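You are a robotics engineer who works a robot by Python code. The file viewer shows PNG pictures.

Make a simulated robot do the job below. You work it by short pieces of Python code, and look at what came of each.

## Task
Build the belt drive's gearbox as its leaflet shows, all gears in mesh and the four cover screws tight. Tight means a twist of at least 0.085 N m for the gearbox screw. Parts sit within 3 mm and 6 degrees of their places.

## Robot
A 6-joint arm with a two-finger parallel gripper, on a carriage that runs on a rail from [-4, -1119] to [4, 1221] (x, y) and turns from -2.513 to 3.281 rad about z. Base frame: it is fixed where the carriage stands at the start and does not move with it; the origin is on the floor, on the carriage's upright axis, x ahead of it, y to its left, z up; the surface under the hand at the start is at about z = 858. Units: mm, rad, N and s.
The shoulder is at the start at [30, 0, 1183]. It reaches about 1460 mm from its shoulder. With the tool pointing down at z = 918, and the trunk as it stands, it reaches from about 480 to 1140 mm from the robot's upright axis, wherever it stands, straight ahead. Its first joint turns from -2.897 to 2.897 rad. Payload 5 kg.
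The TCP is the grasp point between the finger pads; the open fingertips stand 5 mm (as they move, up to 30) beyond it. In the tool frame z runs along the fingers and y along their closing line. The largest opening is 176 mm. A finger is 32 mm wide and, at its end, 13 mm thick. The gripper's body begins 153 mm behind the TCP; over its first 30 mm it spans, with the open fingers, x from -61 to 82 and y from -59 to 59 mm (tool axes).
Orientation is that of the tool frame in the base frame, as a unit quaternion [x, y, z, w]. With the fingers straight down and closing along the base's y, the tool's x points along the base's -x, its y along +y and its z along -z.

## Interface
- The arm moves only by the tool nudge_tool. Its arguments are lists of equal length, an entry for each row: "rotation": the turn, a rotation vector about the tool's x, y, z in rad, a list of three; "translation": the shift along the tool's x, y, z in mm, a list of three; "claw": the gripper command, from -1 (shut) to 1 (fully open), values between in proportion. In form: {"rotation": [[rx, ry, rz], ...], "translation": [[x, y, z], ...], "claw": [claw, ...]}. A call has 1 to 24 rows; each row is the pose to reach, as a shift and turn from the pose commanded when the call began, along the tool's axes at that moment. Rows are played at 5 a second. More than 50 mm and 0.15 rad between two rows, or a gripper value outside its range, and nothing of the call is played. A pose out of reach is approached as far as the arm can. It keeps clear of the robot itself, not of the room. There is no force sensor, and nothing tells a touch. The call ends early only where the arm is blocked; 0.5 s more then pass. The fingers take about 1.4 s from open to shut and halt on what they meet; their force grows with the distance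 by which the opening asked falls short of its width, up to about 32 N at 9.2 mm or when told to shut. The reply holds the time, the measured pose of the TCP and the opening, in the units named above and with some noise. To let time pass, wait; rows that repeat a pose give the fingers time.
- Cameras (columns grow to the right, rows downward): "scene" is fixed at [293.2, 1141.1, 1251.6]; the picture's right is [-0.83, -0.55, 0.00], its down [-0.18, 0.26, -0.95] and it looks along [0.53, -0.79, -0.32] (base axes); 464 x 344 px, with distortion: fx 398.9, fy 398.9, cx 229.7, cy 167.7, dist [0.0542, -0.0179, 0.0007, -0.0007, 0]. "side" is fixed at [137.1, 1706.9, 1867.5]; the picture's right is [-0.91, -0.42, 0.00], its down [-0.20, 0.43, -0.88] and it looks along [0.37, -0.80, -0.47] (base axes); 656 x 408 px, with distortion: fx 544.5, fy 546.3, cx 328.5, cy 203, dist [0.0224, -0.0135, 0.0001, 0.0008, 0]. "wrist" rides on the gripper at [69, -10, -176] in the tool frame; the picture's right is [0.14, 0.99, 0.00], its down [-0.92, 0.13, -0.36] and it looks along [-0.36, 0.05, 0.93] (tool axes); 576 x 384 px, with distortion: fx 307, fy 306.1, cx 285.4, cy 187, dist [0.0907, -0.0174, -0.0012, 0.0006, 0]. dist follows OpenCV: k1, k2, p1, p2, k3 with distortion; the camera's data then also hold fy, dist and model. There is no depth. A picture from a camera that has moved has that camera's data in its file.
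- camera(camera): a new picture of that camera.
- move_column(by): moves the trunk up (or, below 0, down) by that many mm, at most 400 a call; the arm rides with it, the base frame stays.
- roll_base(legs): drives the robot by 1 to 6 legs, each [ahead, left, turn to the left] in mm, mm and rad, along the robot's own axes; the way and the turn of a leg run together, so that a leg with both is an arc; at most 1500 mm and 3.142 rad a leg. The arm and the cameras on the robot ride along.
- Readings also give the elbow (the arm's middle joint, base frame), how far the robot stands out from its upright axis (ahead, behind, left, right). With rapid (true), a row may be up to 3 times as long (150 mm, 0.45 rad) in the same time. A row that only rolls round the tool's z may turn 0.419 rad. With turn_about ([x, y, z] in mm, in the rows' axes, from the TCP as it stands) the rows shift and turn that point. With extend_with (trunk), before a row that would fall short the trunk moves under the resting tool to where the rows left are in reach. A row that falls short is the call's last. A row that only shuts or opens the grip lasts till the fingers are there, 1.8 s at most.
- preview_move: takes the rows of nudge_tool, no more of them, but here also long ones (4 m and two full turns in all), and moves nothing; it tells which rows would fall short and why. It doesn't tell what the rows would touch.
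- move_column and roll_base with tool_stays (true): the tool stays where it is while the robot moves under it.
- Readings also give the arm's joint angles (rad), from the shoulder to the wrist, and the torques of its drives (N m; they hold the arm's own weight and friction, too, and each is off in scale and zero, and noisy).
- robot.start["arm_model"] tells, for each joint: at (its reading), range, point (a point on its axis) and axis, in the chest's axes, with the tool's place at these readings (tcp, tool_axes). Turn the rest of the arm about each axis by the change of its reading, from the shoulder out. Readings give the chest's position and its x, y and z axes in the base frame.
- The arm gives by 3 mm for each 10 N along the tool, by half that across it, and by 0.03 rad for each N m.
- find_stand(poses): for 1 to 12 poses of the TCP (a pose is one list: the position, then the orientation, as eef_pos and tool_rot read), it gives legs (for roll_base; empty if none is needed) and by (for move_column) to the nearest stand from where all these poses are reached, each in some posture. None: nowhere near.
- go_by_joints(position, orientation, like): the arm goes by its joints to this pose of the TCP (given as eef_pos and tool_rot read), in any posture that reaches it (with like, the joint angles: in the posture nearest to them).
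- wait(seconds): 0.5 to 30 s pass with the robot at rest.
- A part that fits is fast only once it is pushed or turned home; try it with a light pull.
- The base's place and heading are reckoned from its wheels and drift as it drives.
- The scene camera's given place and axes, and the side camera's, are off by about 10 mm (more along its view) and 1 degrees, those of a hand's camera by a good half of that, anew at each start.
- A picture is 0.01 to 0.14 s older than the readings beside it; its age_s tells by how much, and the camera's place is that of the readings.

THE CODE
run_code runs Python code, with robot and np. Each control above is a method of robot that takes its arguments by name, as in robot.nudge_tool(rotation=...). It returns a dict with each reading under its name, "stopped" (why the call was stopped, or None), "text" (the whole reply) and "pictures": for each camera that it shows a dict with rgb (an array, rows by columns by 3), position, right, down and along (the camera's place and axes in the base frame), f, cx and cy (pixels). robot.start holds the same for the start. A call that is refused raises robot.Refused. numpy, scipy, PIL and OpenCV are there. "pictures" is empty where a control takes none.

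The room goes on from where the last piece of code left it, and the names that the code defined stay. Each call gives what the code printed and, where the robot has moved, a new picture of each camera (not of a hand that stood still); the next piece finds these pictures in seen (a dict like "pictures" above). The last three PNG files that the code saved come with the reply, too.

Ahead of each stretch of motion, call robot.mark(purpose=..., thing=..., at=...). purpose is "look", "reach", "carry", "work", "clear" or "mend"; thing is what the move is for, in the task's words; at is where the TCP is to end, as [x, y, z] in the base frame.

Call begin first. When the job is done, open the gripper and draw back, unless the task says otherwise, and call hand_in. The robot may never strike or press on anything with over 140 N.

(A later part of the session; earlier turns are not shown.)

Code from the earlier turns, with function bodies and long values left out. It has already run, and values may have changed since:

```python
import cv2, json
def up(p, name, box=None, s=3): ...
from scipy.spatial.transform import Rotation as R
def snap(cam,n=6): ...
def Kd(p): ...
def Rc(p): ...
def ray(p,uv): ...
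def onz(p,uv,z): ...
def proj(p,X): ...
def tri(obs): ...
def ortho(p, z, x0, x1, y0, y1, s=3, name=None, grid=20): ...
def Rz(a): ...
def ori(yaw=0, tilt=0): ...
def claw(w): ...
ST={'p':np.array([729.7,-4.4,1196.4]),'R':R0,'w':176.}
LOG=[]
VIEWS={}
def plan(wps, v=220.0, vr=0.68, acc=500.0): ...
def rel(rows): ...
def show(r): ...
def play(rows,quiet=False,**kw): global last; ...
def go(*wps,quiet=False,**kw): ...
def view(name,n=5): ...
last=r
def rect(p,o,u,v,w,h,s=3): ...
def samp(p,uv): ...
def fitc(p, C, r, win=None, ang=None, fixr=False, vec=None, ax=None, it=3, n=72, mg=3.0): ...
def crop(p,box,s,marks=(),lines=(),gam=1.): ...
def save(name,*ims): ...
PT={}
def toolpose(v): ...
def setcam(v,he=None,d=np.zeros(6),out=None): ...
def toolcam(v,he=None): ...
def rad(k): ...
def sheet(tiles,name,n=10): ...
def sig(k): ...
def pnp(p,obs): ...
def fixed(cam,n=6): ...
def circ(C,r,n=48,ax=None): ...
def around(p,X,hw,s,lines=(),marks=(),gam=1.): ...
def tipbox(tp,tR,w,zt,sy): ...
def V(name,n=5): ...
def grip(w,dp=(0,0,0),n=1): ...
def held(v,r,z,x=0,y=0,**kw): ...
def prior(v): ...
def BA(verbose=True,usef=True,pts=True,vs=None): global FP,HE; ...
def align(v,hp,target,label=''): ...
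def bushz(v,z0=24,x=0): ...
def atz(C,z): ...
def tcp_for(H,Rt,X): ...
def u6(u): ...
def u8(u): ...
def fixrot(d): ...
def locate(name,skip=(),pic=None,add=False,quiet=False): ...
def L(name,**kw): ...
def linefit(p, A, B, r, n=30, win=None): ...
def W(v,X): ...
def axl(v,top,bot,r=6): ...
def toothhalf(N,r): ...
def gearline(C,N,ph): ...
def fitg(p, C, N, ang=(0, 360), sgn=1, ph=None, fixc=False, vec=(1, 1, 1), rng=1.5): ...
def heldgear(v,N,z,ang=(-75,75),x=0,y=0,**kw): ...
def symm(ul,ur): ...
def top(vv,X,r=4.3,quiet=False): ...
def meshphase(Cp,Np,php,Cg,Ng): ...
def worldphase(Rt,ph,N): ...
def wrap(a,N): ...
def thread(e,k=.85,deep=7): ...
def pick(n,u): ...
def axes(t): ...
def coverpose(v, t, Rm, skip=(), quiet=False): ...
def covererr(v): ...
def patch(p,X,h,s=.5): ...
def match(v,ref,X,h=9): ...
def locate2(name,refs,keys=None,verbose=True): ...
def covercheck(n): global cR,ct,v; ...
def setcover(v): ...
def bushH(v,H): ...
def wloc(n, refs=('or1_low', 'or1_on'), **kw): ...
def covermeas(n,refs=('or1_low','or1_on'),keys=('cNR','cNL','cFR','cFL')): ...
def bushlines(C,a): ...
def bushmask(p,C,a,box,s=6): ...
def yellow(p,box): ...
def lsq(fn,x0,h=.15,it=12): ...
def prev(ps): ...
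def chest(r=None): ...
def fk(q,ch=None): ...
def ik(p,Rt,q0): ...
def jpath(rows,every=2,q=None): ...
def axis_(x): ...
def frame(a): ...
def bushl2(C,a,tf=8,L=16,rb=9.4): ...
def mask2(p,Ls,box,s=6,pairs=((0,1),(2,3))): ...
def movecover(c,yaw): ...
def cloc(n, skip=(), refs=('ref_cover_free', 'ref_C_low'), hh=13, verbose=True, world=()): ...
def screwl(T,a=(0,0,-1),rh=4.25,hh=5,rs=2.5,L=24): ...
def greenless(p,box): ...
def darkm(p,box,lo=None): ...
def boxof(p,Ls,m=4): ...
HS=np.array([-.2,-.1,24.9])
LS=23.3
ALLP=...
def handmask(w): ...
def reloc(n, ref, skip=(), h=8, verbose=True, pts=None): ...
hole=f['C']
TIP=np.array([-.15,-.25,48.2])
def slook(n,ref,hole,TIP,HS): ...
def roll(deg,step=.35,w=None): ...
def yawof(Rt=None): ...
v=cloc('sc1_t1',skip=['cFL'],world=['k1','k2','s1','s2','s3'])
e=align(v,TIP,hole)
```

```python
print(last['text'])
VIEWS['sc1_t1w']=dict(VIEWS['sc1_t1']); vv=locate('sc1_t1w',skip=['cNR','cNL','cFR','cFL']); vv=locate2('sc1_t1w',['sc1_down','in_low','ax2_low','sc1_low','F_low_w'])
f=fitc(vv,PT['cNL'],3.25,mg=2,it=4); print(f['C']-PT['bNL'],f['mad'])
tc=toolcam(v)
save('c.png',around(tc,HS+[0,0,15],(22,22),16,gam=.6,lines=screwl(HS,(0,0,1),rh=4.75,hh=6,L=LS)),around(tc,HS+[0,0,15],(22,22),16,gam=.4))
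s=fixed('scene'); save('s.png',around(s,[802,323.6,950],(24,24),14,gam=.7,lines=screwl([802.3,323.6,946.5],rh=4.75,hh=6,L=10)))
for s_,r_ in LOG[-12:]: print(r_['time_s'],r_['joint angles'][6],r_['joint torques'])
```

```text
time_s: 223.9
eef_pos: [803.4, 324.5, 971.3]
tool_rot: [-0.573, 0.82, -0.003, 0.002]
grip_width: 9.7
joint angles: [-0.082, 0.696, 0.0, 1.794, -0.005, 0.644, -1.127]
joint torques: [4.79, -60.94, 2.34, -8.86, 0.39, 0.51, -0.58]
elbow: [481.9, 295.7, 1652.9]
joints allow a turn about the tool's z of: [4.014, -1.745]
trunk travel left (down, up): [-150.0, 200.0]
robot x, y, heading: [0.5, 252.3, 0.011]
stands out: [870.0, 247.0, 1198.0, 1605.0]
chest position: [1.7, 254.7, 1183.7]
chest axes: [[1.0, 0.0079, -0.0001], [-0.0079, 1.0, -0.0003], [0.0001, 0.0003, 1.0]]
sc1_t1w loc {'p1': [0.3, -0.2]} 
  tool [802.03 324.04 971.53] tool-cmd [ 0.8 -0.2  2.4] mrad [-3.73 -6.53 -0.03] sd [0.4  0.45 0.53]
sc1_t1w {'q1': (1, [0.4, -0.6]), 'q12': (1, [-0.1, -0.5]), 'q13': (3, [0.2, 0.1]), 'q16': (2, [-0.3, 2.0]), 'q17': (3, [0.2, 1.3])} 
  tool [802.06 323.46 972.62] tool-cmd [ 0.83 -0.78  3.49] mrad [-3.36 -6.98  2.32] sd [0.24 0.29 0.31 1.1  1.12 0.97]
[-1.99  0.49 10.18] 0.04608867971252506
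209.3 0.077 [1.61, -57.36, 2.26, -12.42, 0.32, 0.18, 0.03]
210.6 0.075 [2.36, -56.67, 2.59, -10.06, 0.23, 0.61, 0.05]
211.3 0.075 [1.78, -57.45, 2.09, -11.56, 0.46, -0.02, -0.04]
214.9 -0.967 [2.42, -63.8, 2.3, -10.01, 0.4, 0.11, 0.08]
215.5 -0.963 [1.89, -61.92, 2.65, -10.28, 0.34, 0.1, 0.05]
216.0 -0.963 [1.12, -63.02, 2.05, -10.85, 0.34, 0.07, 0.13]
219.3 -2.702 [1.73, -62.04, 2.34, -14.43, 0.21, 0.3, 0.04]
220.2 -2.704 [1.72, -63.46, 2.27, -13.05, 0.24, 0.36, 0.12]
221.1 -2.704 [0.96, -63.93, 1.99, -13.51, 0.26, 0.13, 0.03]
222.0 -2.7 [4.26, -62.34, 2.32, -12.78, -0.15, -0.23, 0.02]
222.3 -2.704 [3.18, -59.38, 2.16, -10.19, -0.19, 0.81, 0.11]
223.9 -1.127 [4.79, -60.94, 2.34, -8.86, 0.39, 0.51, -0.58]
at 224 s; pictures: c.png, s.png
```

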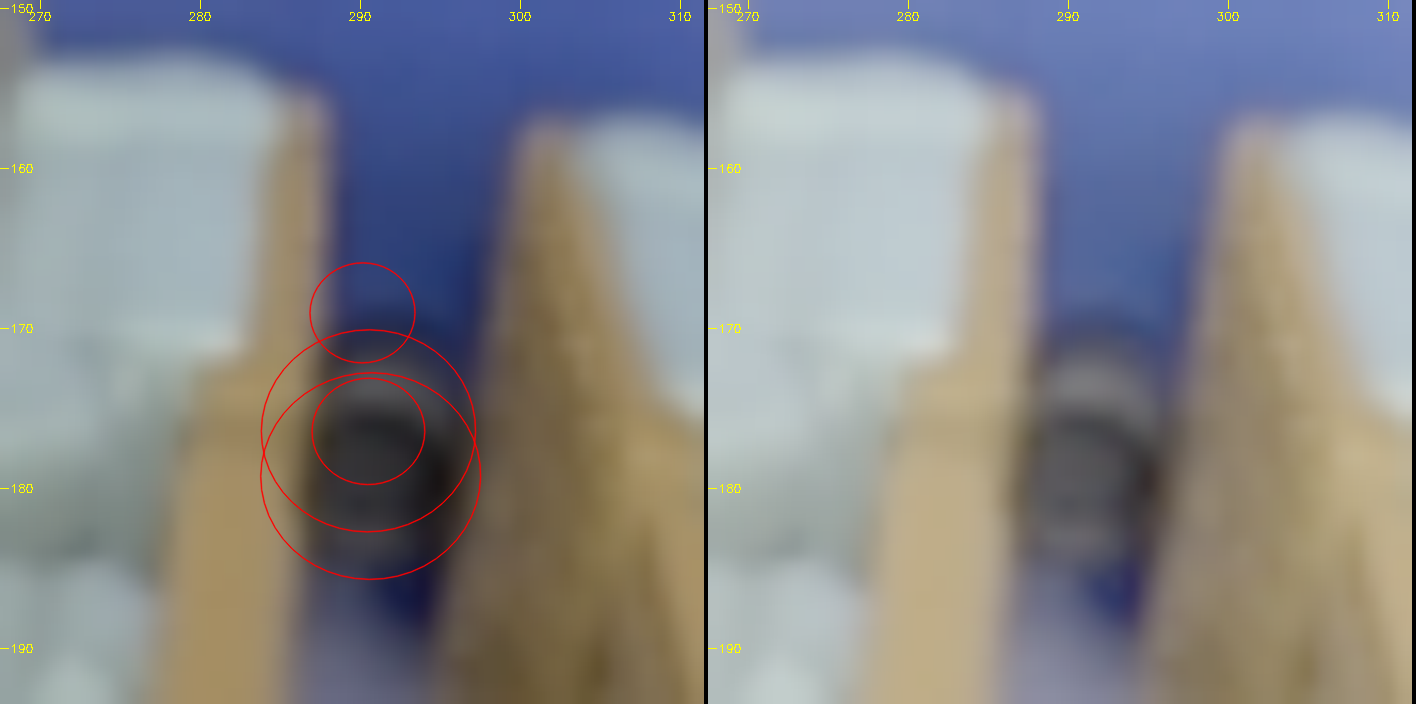

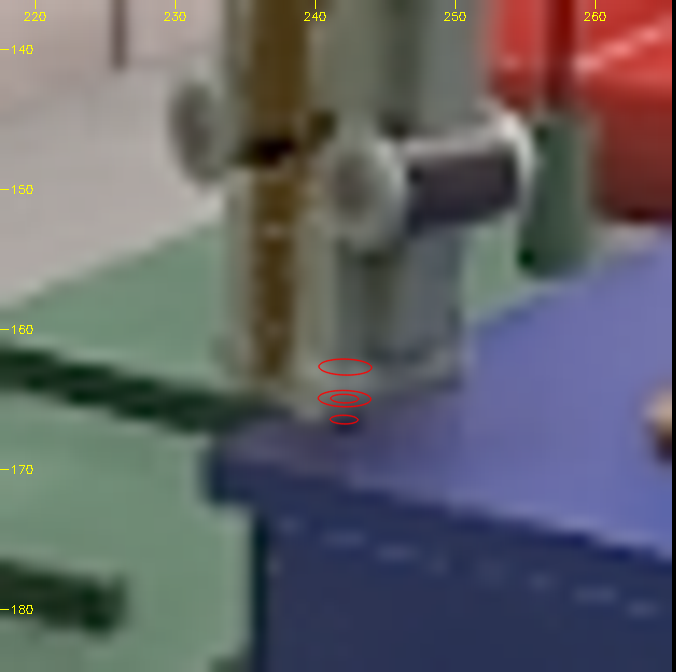

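```python
play(roll(225)); print(yawof(),last['joint angles'])
v=cloc('sc1_t2',skip=['cFL'],world=['k1','k2','s1','s2','s3']); e=align(v,TIP,hole)
tc=toolcam(v); up(v,'w.png',s=2)
save('c.png',around(tc,HS+[0,0,15],(22,22),16,gam=.6,lines=screwl(HS,(0,0,1),rh=4.75,hh=6,L=LS)),around(tc,HS+[0,0,15],(22,22),16,gam=.4))
```

```text
t 227.0 pos [802.5, 323.6, 971.2] err [ 1.26 -0.65  2.07] mrad [ 3. -3.  3.] w 8.1 tq [1.97, -59.7, 2.48, -10.31, -0.09, 0.84, 0.07] 
-155.0 [-0.079, 0.698, 0.0, 1.792, 0.005, 0.648, 2.784]
Traceback (most recent call last):
  File "code138", line 2, in <module>
    v=cloc('sc1_t2',skip=['cFL'],world=['k1','k2','s1','s2','s3']); e=align(v,TIP,hole)
  File "code124", line 28, in cloc
    s=least_squares(fn,DV[n]); DV[n]=s.x; setcam(v,None,s.x)
  File "code124", line 27, in fn
    z=((proj(setcam(v,None,x,b),Xs)-us)/.15).ravel(); return np.r_[np.sign(z)*np.sqrt(4*np.log1p(z*z/4)),(x-m)/sd]
        ~~~~^^^^^^^^^^^^^^^^^^^^^^^
  File "code3", line 12, in proj
    X=np.atleast_2d(np.array(X,float)); K,d=Kd(p); Xc=(X-p['position'])@Rc(p)
                                                       ~^~~~~~~~~~~~~~
ValueError: operands could not be broadcast together with shapes (1,0) (3,)
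at 227 s; pictures: scene, wrist, side
```

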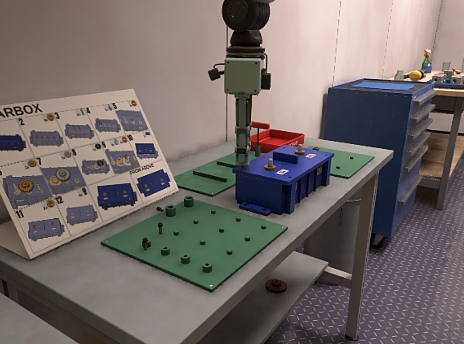

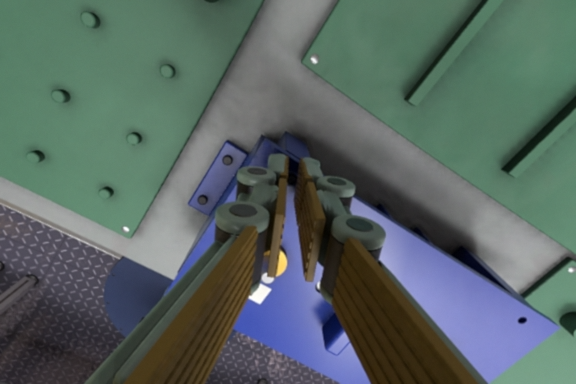

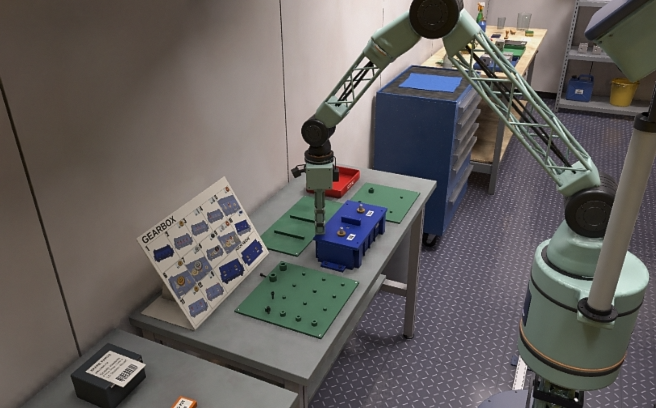

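```python
v=VIEWS['sc1_t2']; tc=toolcam(v); up(v,'w.png',s=2)
save('c.png',around(tc,HS+[0,0,15],(22,22),16,gam=.6,lines=screwl(HS,(0,0,1),rh=4.75,hh=6,L=LS)),around(tc,HS+[0,0,15],(22,22),16,gam=.4))
s=fixed('scene'); s2=fixed('side'); save('s.png',around(s,[802,323.6,950],(24,24),14,gam=.7,lines=screwl([802.3,323.6,946.5],rh=4.75,hh=6,L=10)),around(s2,[802,323.6,950],(24,24),14,gam=.7))
for i in range(3): r=robot.camera(camera='wrist'); print({k:r[k] for k in('eef_pos','grip_width','joint torques')})
```

```text
Traceback (most recent call last):
  File "code139", line 4, in <module>
    for i in range(3): r=robot.camera(camera='wrist'); print({k:r[k] for k in('eef_pos','grip_width','joint torques')})
                                                                ~^^^
KeyError: 'eef_pos'
at 227 s; pictures: w.png, c.png, s.png
```

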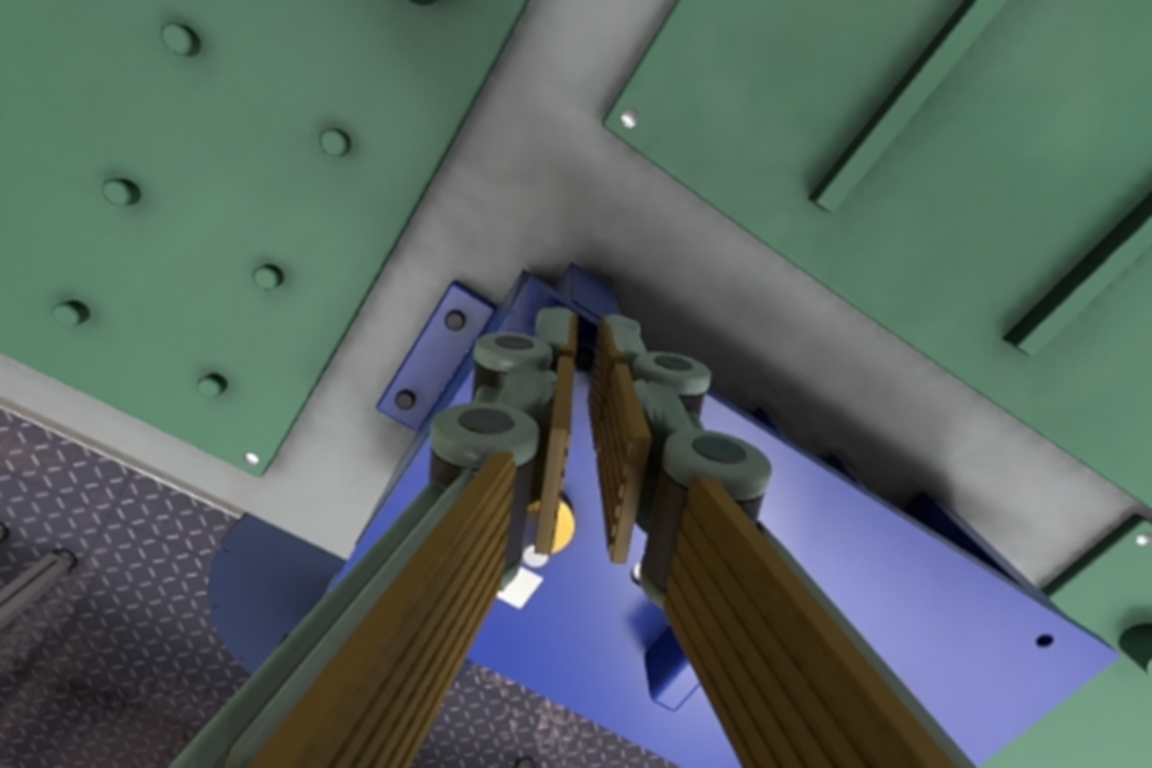

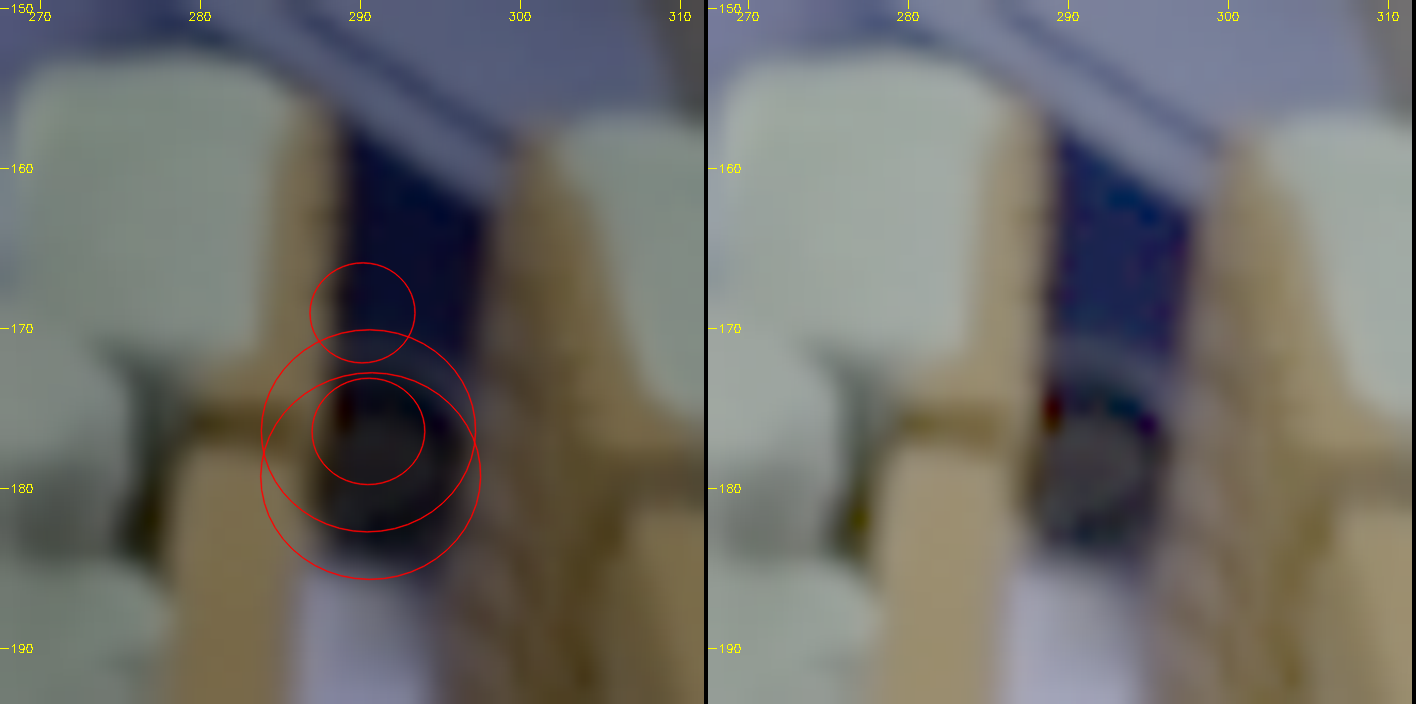

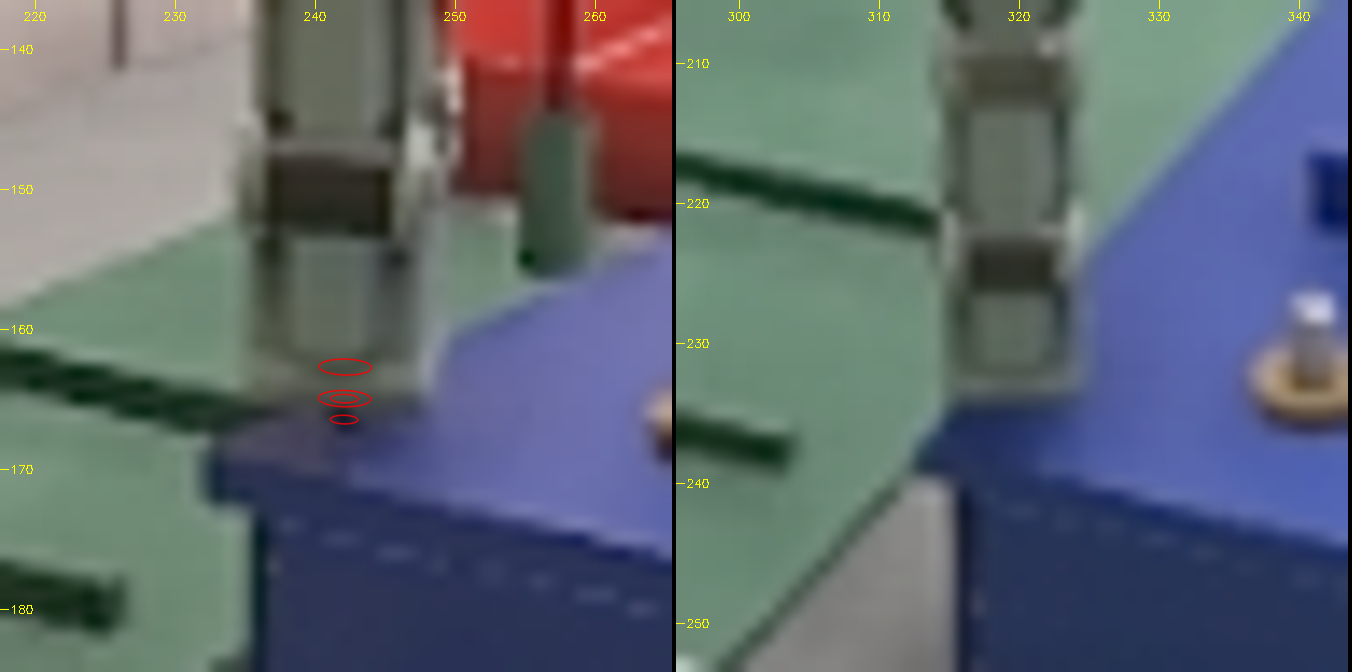

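```python
for i in range(3): r=robot.camera(camera='wrist'); print(r['pictures']['wrist']['position'],r['pictures']['wrist']['along'],r.keys())
for n in ['sc1_low','sc1_near','sc1_in','sc1_in2','sc1_in3','sc1_t1','sc1_t2']:
    q=VIEWS[n]; t,Rt=toolpose(q); print(n,t,q['read']['eef_pos'],q.get('tp'),fk(q['read']['joint angles'],chest(q['read']))[0])
vv=VIEWS['sc1_t2']; PATCH2={k:ALLP[k] for k in ALLP}; 
for rf in ['sc1_in3','sc1_low']:
    reloc('sc1_t2',rf)
```

```text
[ 859.   361.8 1148.4] [-0.3  -0.19 -0.93] dict_keys(['stopped', 'text', 'taken', 'pictures'])
[ 859.   361.8 1148.4] [-0.3  -0.19 -0.93] dict_keys(['stopped', 'text', 'taken', 'pictures'])
[ 859.   361.8 1148.4] [-0.3  -0.19 -0.93] dict_keys(['stopped', 'text', 'taken', 'pictures'])
sc1_low [802.76 323.99 996.4 ] [803.7, 323.9, 997.2] [803.85 324.29 996.  ] [803.19 323.85 996.44]
sc1_near [799.81 323.39 986.46] [800.2, 322.9, 988.2] [801.37 322.97 987.62] [802.29 322.2  988.05]
sc1_in [799.02 322.76 981.2 ] [799.4, 321.8, 980.9] [800.66 322.54 981.17] [801.05 322.42 982.38]
sc1_in2 [802.22 324.06 972.68] [801.5, 323.4, 972.3] [801.97 323.87 972.16] [802.92 323.96 973.74]
sc1_in3 [801.26 323.6  972.91] [801.4, 323.3, 972.2] [801.89 323.77 972.07] [802.47 322.81 972.96]
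sc1_t1 [802.55 324.39 971.49] [803.4, 324.5, 971.3] [802.72 323.21 971.35] [803.32 323.5  973.6 ]
sc1_t2 [800.83 324.21 971.68] [802.5, 323.6, 971.2] [801.66 323.9  971.44] [802.87 322.83 972.8 ]
sc1_t2 3 patches, rms px 0.36 tool [802.66 323.68 971.5 ] tool-cmd [ 1.43 -0.56  2.38] mrad [ 2.35 -4.41  7.87] sd [0.25 0.18 0.28]
sc1_t2 3 patches, rms px 0.33 tool [802.73 323.6  971.68] tool-cmd [ 1.49 -0.65  2.56] mrad [ 2.31 -4.49  8.65] sd [0.24 0.19 0.29]
at 227 s; pictures: none, as the robot has not moved
```

```python
play([(ST['p']+[0,0,4.6],ST['R'],0)])
ALLP.update({'ft1':[752,352,857],'ft2':[712,352,857],'ra1':[915,268,866],'ra2':[915,148,866]})
v=reloc('sc1_pull','sc1_t2'); tc=toolcam(v)
save('c.png',around(tc,HS+[0,0,15],(22,22),16,gam=.6,lines=screwl(HS,(0,0,1),rh=4.75,hh=6,L=LS)),around(tc,HS+[0,0,15],(22,22),16,gam=.4))
ortho(v,857,600,1000,100,560,s=2.2,name='o.png')
```

```text
t 227.4 pos [802.5, 323.7, 971.3] err [ 1.26 -0.55 -2.43] mrad [ 2. -2.  5.] w 8.1 tq [2.13, -70.81, 2.72, -15.5, 0.31, 0.38, 0.0] 
sc1_pull 10 patches, rms px 0.37 tool [803.15 323.69 972.22] tool-cmd [ 1.91 -0.56 -1.5 ] mrad [ 4.1  -0.74  3.2 ] sd [0.12 0.09 0.07]
at 227 s; pictures: scene, wrist, side, c.png, o.png
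```

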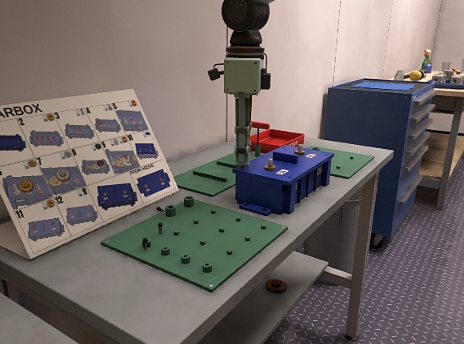

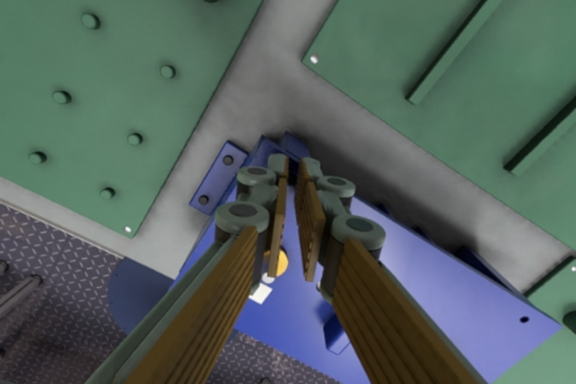

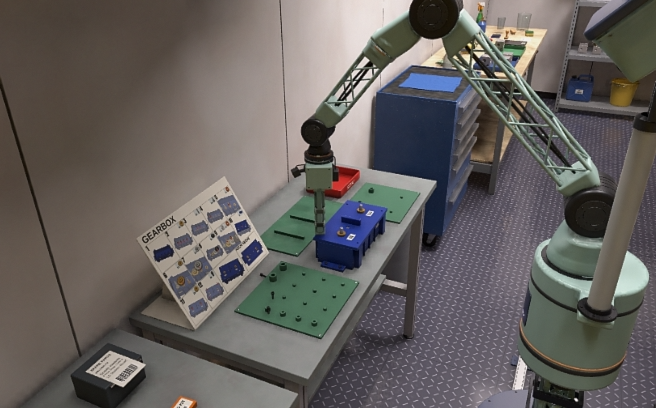

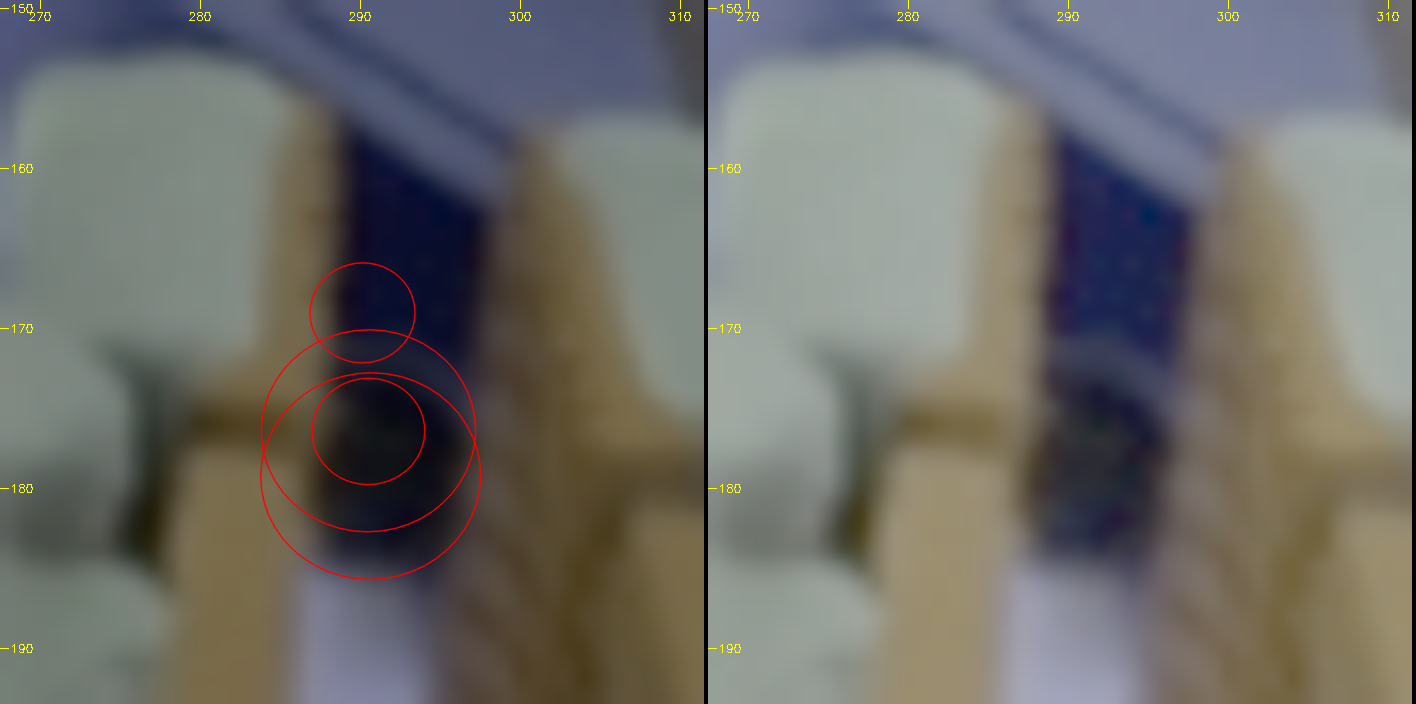

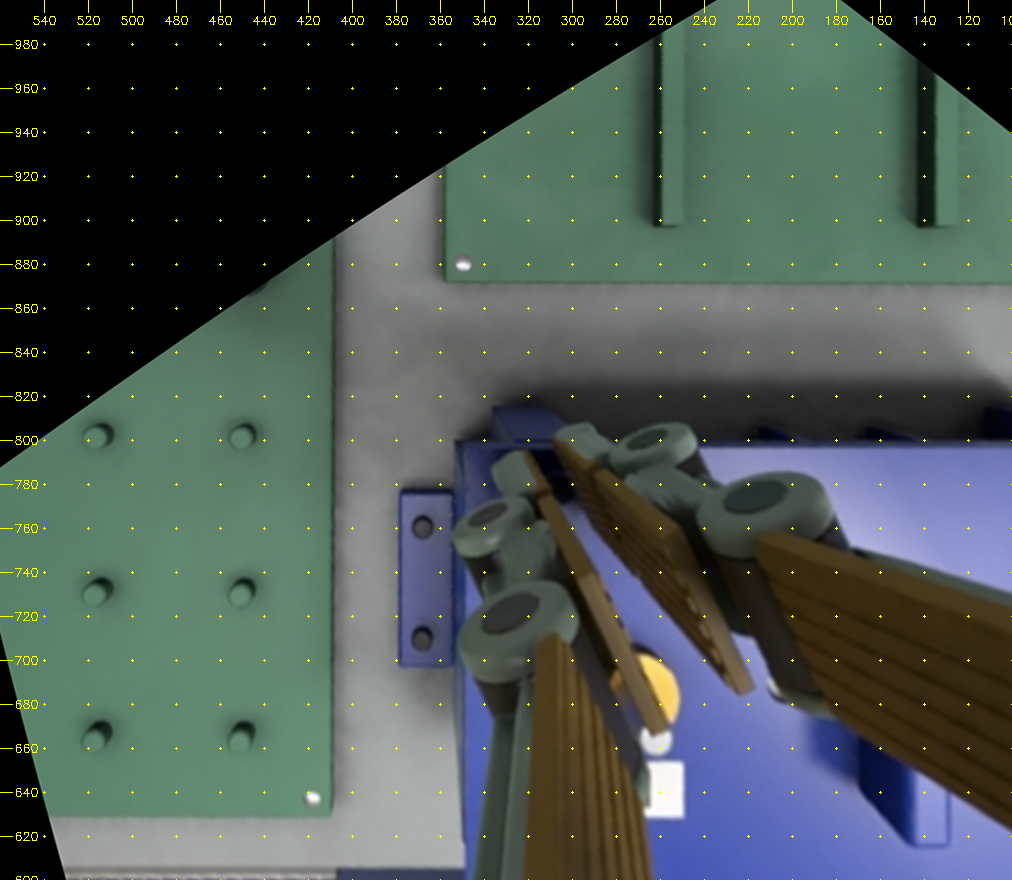

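```python
s=fixed('scene',12); s2=fixed('side',12)
A,_=tri([(s,[29.5,258]),(s2,[194.3,330])]); B,_=tri([(s,[179,191]),(s2,[268.7,253.3])]); Cc,_=tri([(s,[134,89]),(s2,[224.7,176.3])]); print(A,B,Cc)
ex=(B-A)/np.linalg.norm(B-A); ey=Cc-B; ey-=ex*(ey@ex); Hh=np.linalg.norm(ey); ey/=Hh; print(ex,ey,Hh,np.degrees(np.arcsin(ey[2])))
def leaf(p,s_=3,u=(0,430),w=(0,300)):
    U,Wv=np.meshgrid(np.arange(u[0],u[1],1/s_),np.arange(w[1],w[0],-1/s_)); X=A+U[...,None]*ex+Wv[...,None]*ey
    uv=proj(p,X.reshape(-1,3)).reshape(U.shape+(2,)).astype(np.float32); return cv2.remap(p['rgb'],uv[...,0],uv[...,1],cv2.INTER_CUBIC)
X12=A+130*ex+50*ey
best=sorted([(np.linalg.norm(q['position']-X12),n) for n,q in VIEWS.items() if (X12-q['position'])@q['along']>50 and 20<proj(q,X12)[0][0]<556 and 20<proj(q,X12)[0][1]<364]); print(best[:8])
save('l1.png',leaf(s))
save('l2.png',*[leaf(VIEWS[n],5,(80,190),(0,110)) for d,n in best[:3]])
```

```text
[960.64 801.67 854.56] [970.6  376.38 847.08] [1116.27  379.92 1109.92]
[ 0.02 -1.   -0.02] [ 0.49 -0.    0.87] 300.4853507474977 60.977566195632434
[(np.float64(234.8193179570947), 'D_held'), (np.float64(236.6871409018753), 'D_down'), (np.float64(333.301629096017), 'ax2_held'), (np.float64(333.42056676538334), 'ax2_down'), (np.float64(720.1054666459966), 'over')]
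at 227 s; pictures: l1.png, l2.png
```

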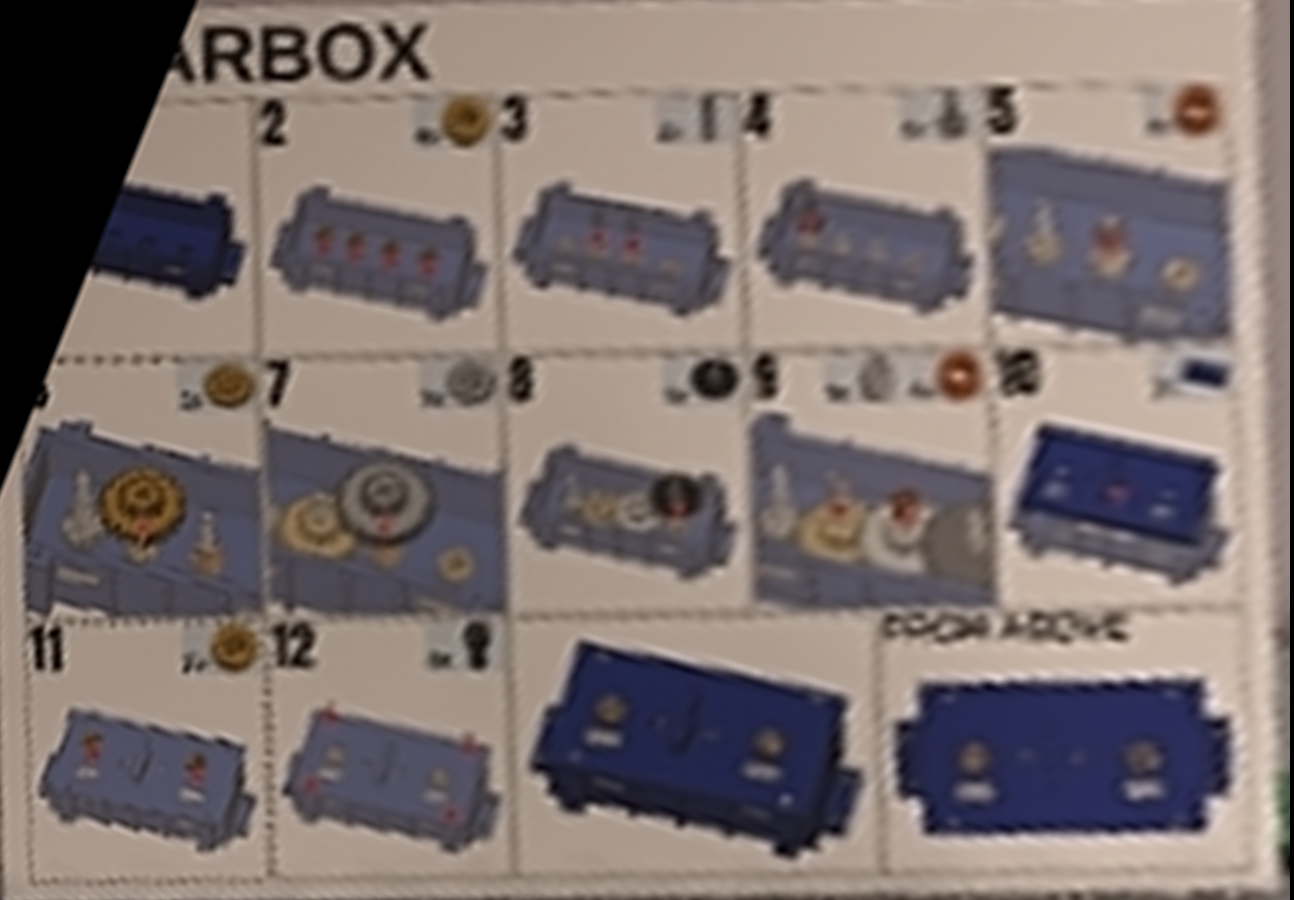

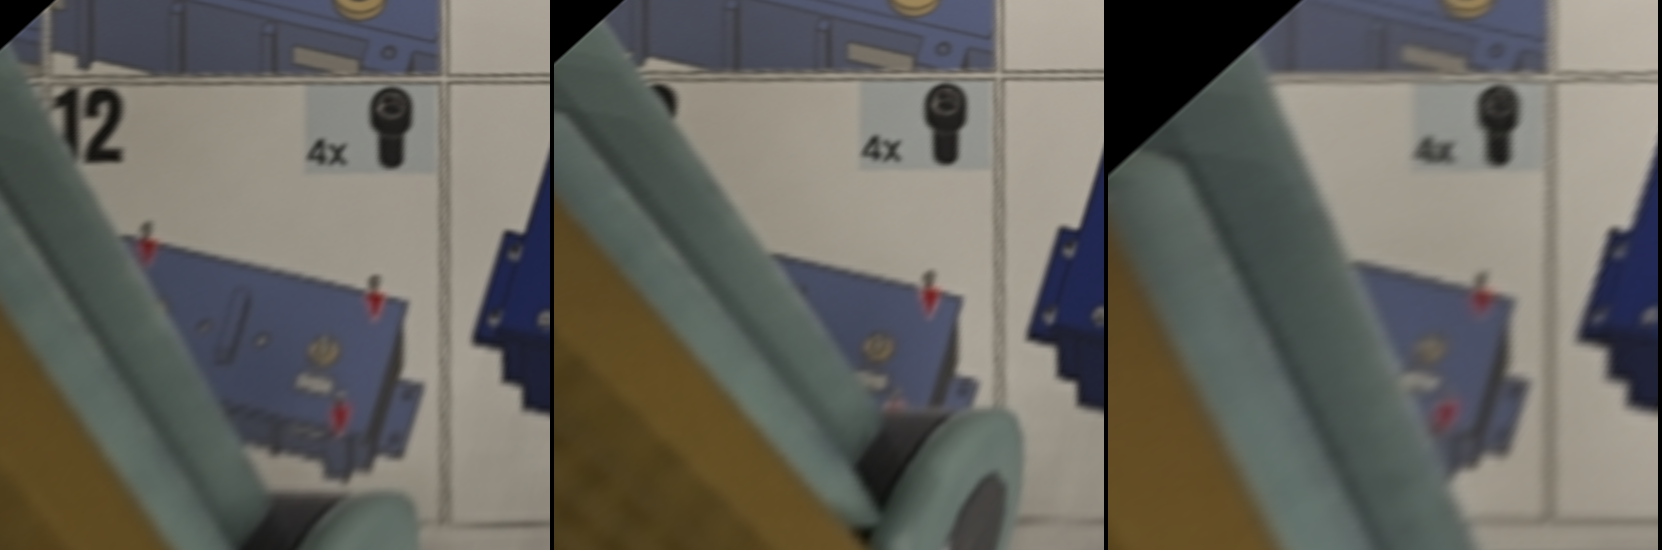

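```python
robot.mark(purpose='work',thing='screw',at=[801.2,324.2,969])
play([(ST['p']+[0,0,-2.2],ST['R'],20)])
p=ST['p'].copy(); p[2]=969; ST_=dict(ST)
play([(p,ST['R'],20)],quiet=True)
play(roll(-300,.4)); print(yawof())
v=reloc('sc1_o2','sc1_in3'); tc=toolcam(v)
Hh_=(np.array([802.2,323.8,946.4])-v['tp'])@v['tR']; print(Hh_)
save('c.png',around(tc,HS+[0,0,10],(22,22),16,gam=.6,lines=screwl(Hh_,(0,0,1),rh=4.75,hh=5.5,L=10)),around(tc,HS+[0,0,10],(22,22),16,gam=.45))
s=fixed('scene',12); save('s.png',around(s,[802,323.6,950],(24,24),14,gam=.7,lines=screwl([802.3,323.6,946.5],rh=4.75,hh=6,L=10)),around(s,[802,323.6,950],(24,24),14,gam=.7))
```

```text
t 228.2 pos [802.6, 323.7, 971.5] err [ 1.36 -0.55 -0.03] mrad [ 2. -2.  5.] w 19.4 tq [1.9, -63.22, 2.36, -13.34, 0.35, 0.16, -0.01] 
t 232.7 pos [800.2, 322.5, 970.3] err [-1.04 -1.75  1.3 ] mrad [1. 2. 3.] w 19.4 tq [1.81, -64.37, 2.94, -12.59, 0.4, 0.24, 0.17] 
145.0
sc1_o2 11 patches, rms px 0.15 tool [801.27 323.77 969.35] tool-cmd [ 0.04 -0.47  0.35] mrad [-2.36  1.69 -0.75] sd [0.1  0.07 0.07]
[ 0.74 -0.62 22.95]
at 233 s; pictures: scene, wrist, side, c.png, s.png
```

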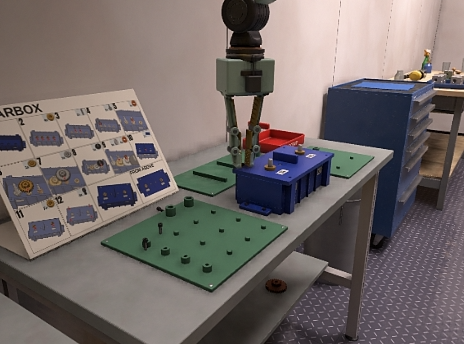

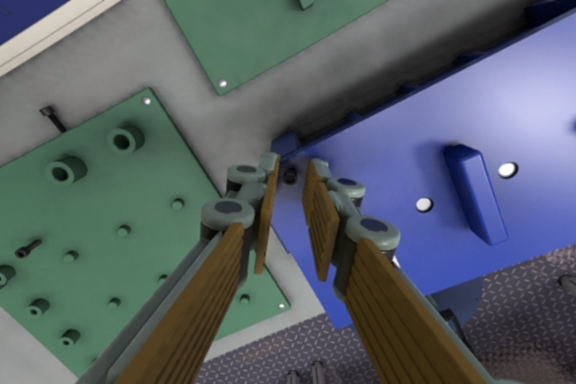

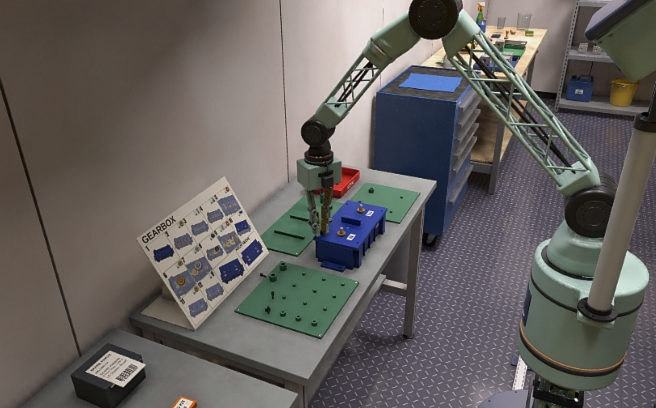

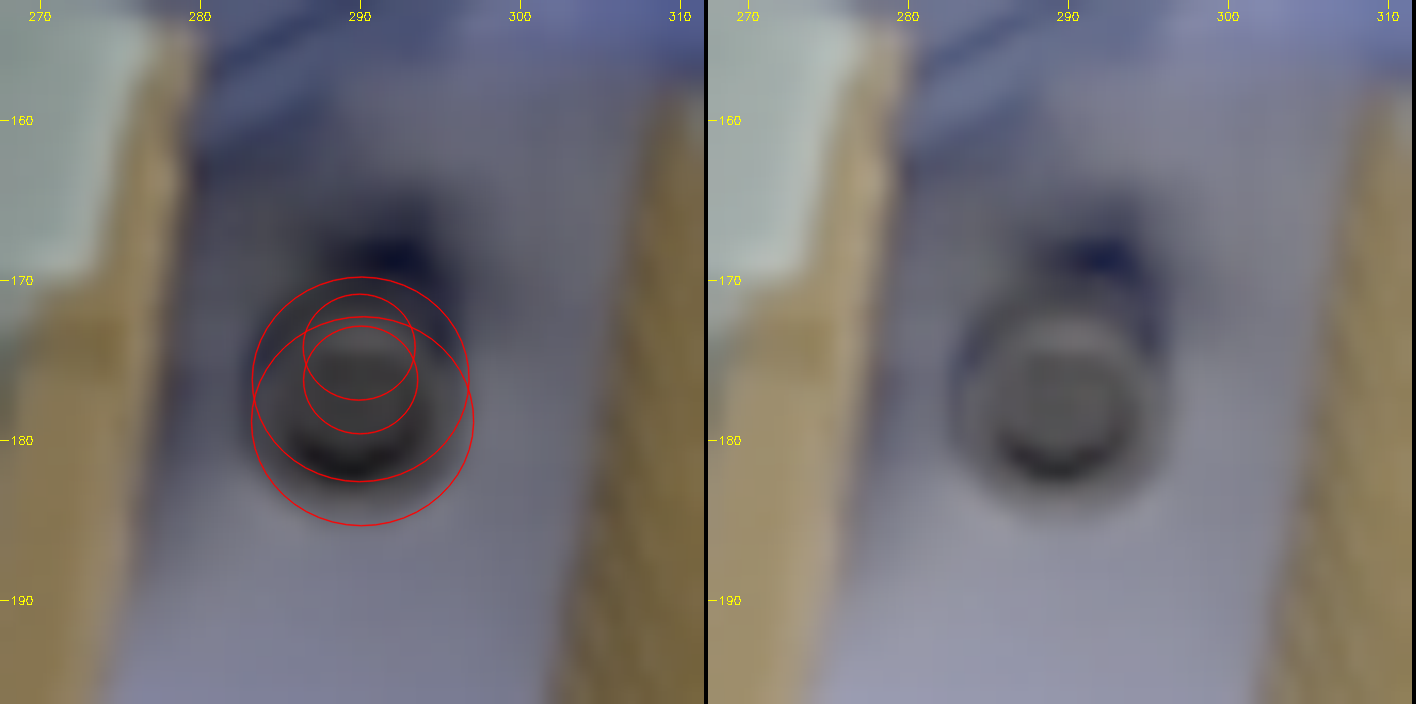

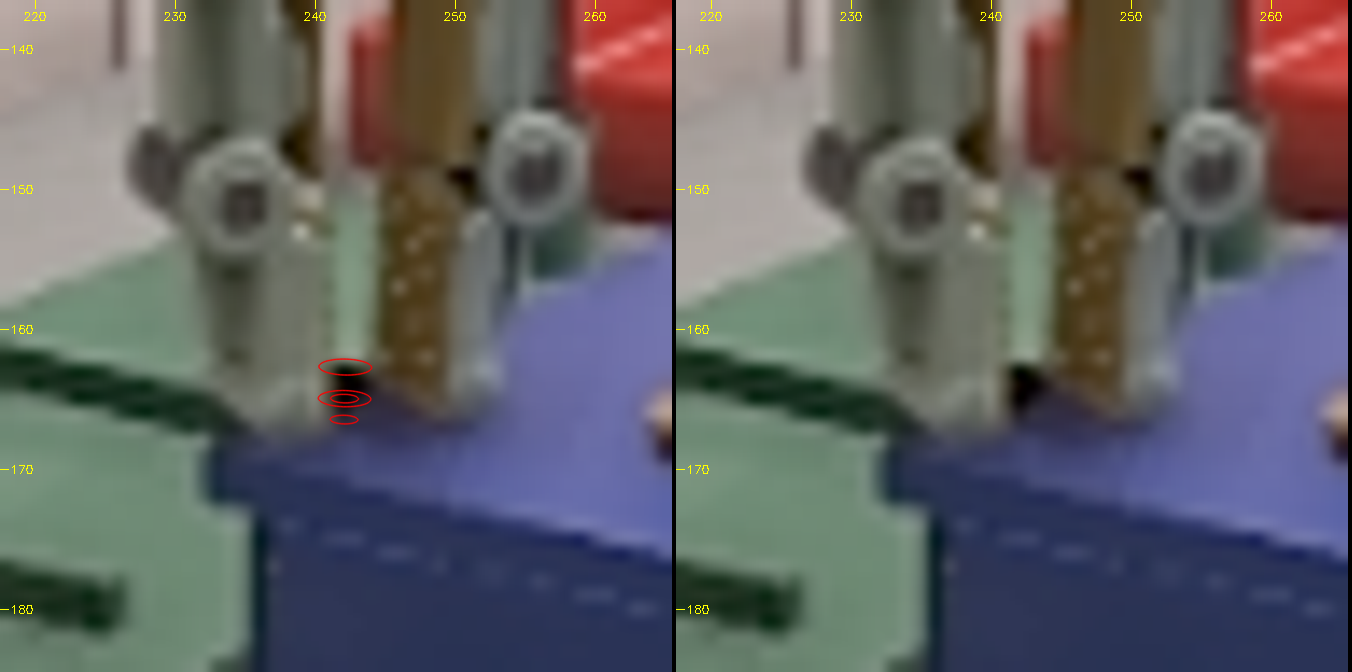

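```python
def headtop(s,box=(242,244),rows=(157,166)):
    I=s['f32'][rows[0]:rows[1],box[0]:box[1],1].mean(1); hi=I[:3].mean(); lo=I[-3:-1].min()
    return rows[0]-.5+np.clip((I[:-2]-lo)/(hi-lo),0,1.0)[3:].sum()+3,I.round(0)
print(headtop(s))
def stroke(deg=300,back=True,tag=None,wo=20):
    grip(0)
    if tag: view(tag+'_a')
    play(roll(deg,.4))
    if tag: view(tag+'_b')
    if back:
        grip(wo); play(roll(-deg,.4),quiet=True)
stroke(tag='sc1_s2')
reloc('sc1_s2_a','sc1_o2'); reloc('sc1_s2_b','sc1_t2')
v=reloc('sc1_o3','sc1_o2'); tc=toolcam(v)
Hh_=(np.array([802.2,323.8,946.4])-v['tp'])@v['tR']; print(Hh_)
save('c.png',around(tc,HS+[0,0,10],(22,22),16,gam=.6,lines=screwl(Hh_,(0,0,1),rh=4.75,hh=5.5,L=10)),around(tc,HS+[0,0,10],(22,22),16,gam=.45))
s=fixed('scene',12); save('s.png',around(s,[802,323.6,950],(24,24),14,gam=.7,lines=screwl([802.3,323.6,946.5],rh=4.75,hh=6,L=10))); print(headtop(s))
print(match(v,VIEWS['sc1_o2'],np.array([802.2,323.8,946.]),4))
```

```text
(np.float32(162.5611), array([119., 117., 115., 119., 122., 115.,  10.,   1.,   3.], dtype=float32))
t 233.4 pos [801.7, 324.1, 969.5] err [ 0.46 -0.15  0.5 ] mrad [ 2. -1.  3.] w 9.8 tq [3.67, -64.86, 2.07, -12.15, 0.0, 0.73, 0.07] 
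t 237.4 pos [801.2, 324.1, 968.7] err [-0.04 -0.15 -0.3 ] mrad [-4.  1. -1.] w 9.8 tq [1.52, -67.13, 2.64, -14.13, 0.61, -0.08, -0.24] 
t 238.1 pos [801.5, 323.0, 969.3] err [ 0.26 -1.25  0.3 ] mrad [-4. -1. -1.] w 20.4 tq [1.24, -63.96, 2.61, -13.16, 0.26, 0.05, -0.16] 
sc1_s2_a 14 patches, rms px 0.04 tool [801.83 324.42 969.36] tool-cmd [0.59 0.18 0.36] mrad [-0.45 -0.65  5.93] sd [0.08 0.06 0.05]
sc1_s2_b 9 patches, rms px 0.08 tool [801.84 323.27 968.62] tool-cmd [ 0.61 -0.97 -0.38] mrad [-0.47  1.   -0.6 ] sd [0.08 0.08 0.06]
sc1_o3 14 patches, rms px 0.06 tool [802.17 324.   968.95] tool-cmd [ 0.94 -0.24 -0.05] mrad [-3.29 -0.33 -2.35] sd [0.08 0.06 0.05]
[ 0.09  0.09 22.55]
(np.float32(162.70464), array([118., 115., 115., 117., 120., 122.,  31.,   9.,   0.], dtype=float32))
(array([ 0.06, -0.14]), np.float64(0.9649551309868359), array([291.2 , 179.74]))
at 242 s; pictures: scene, wrist, side, c.png, s.png
```

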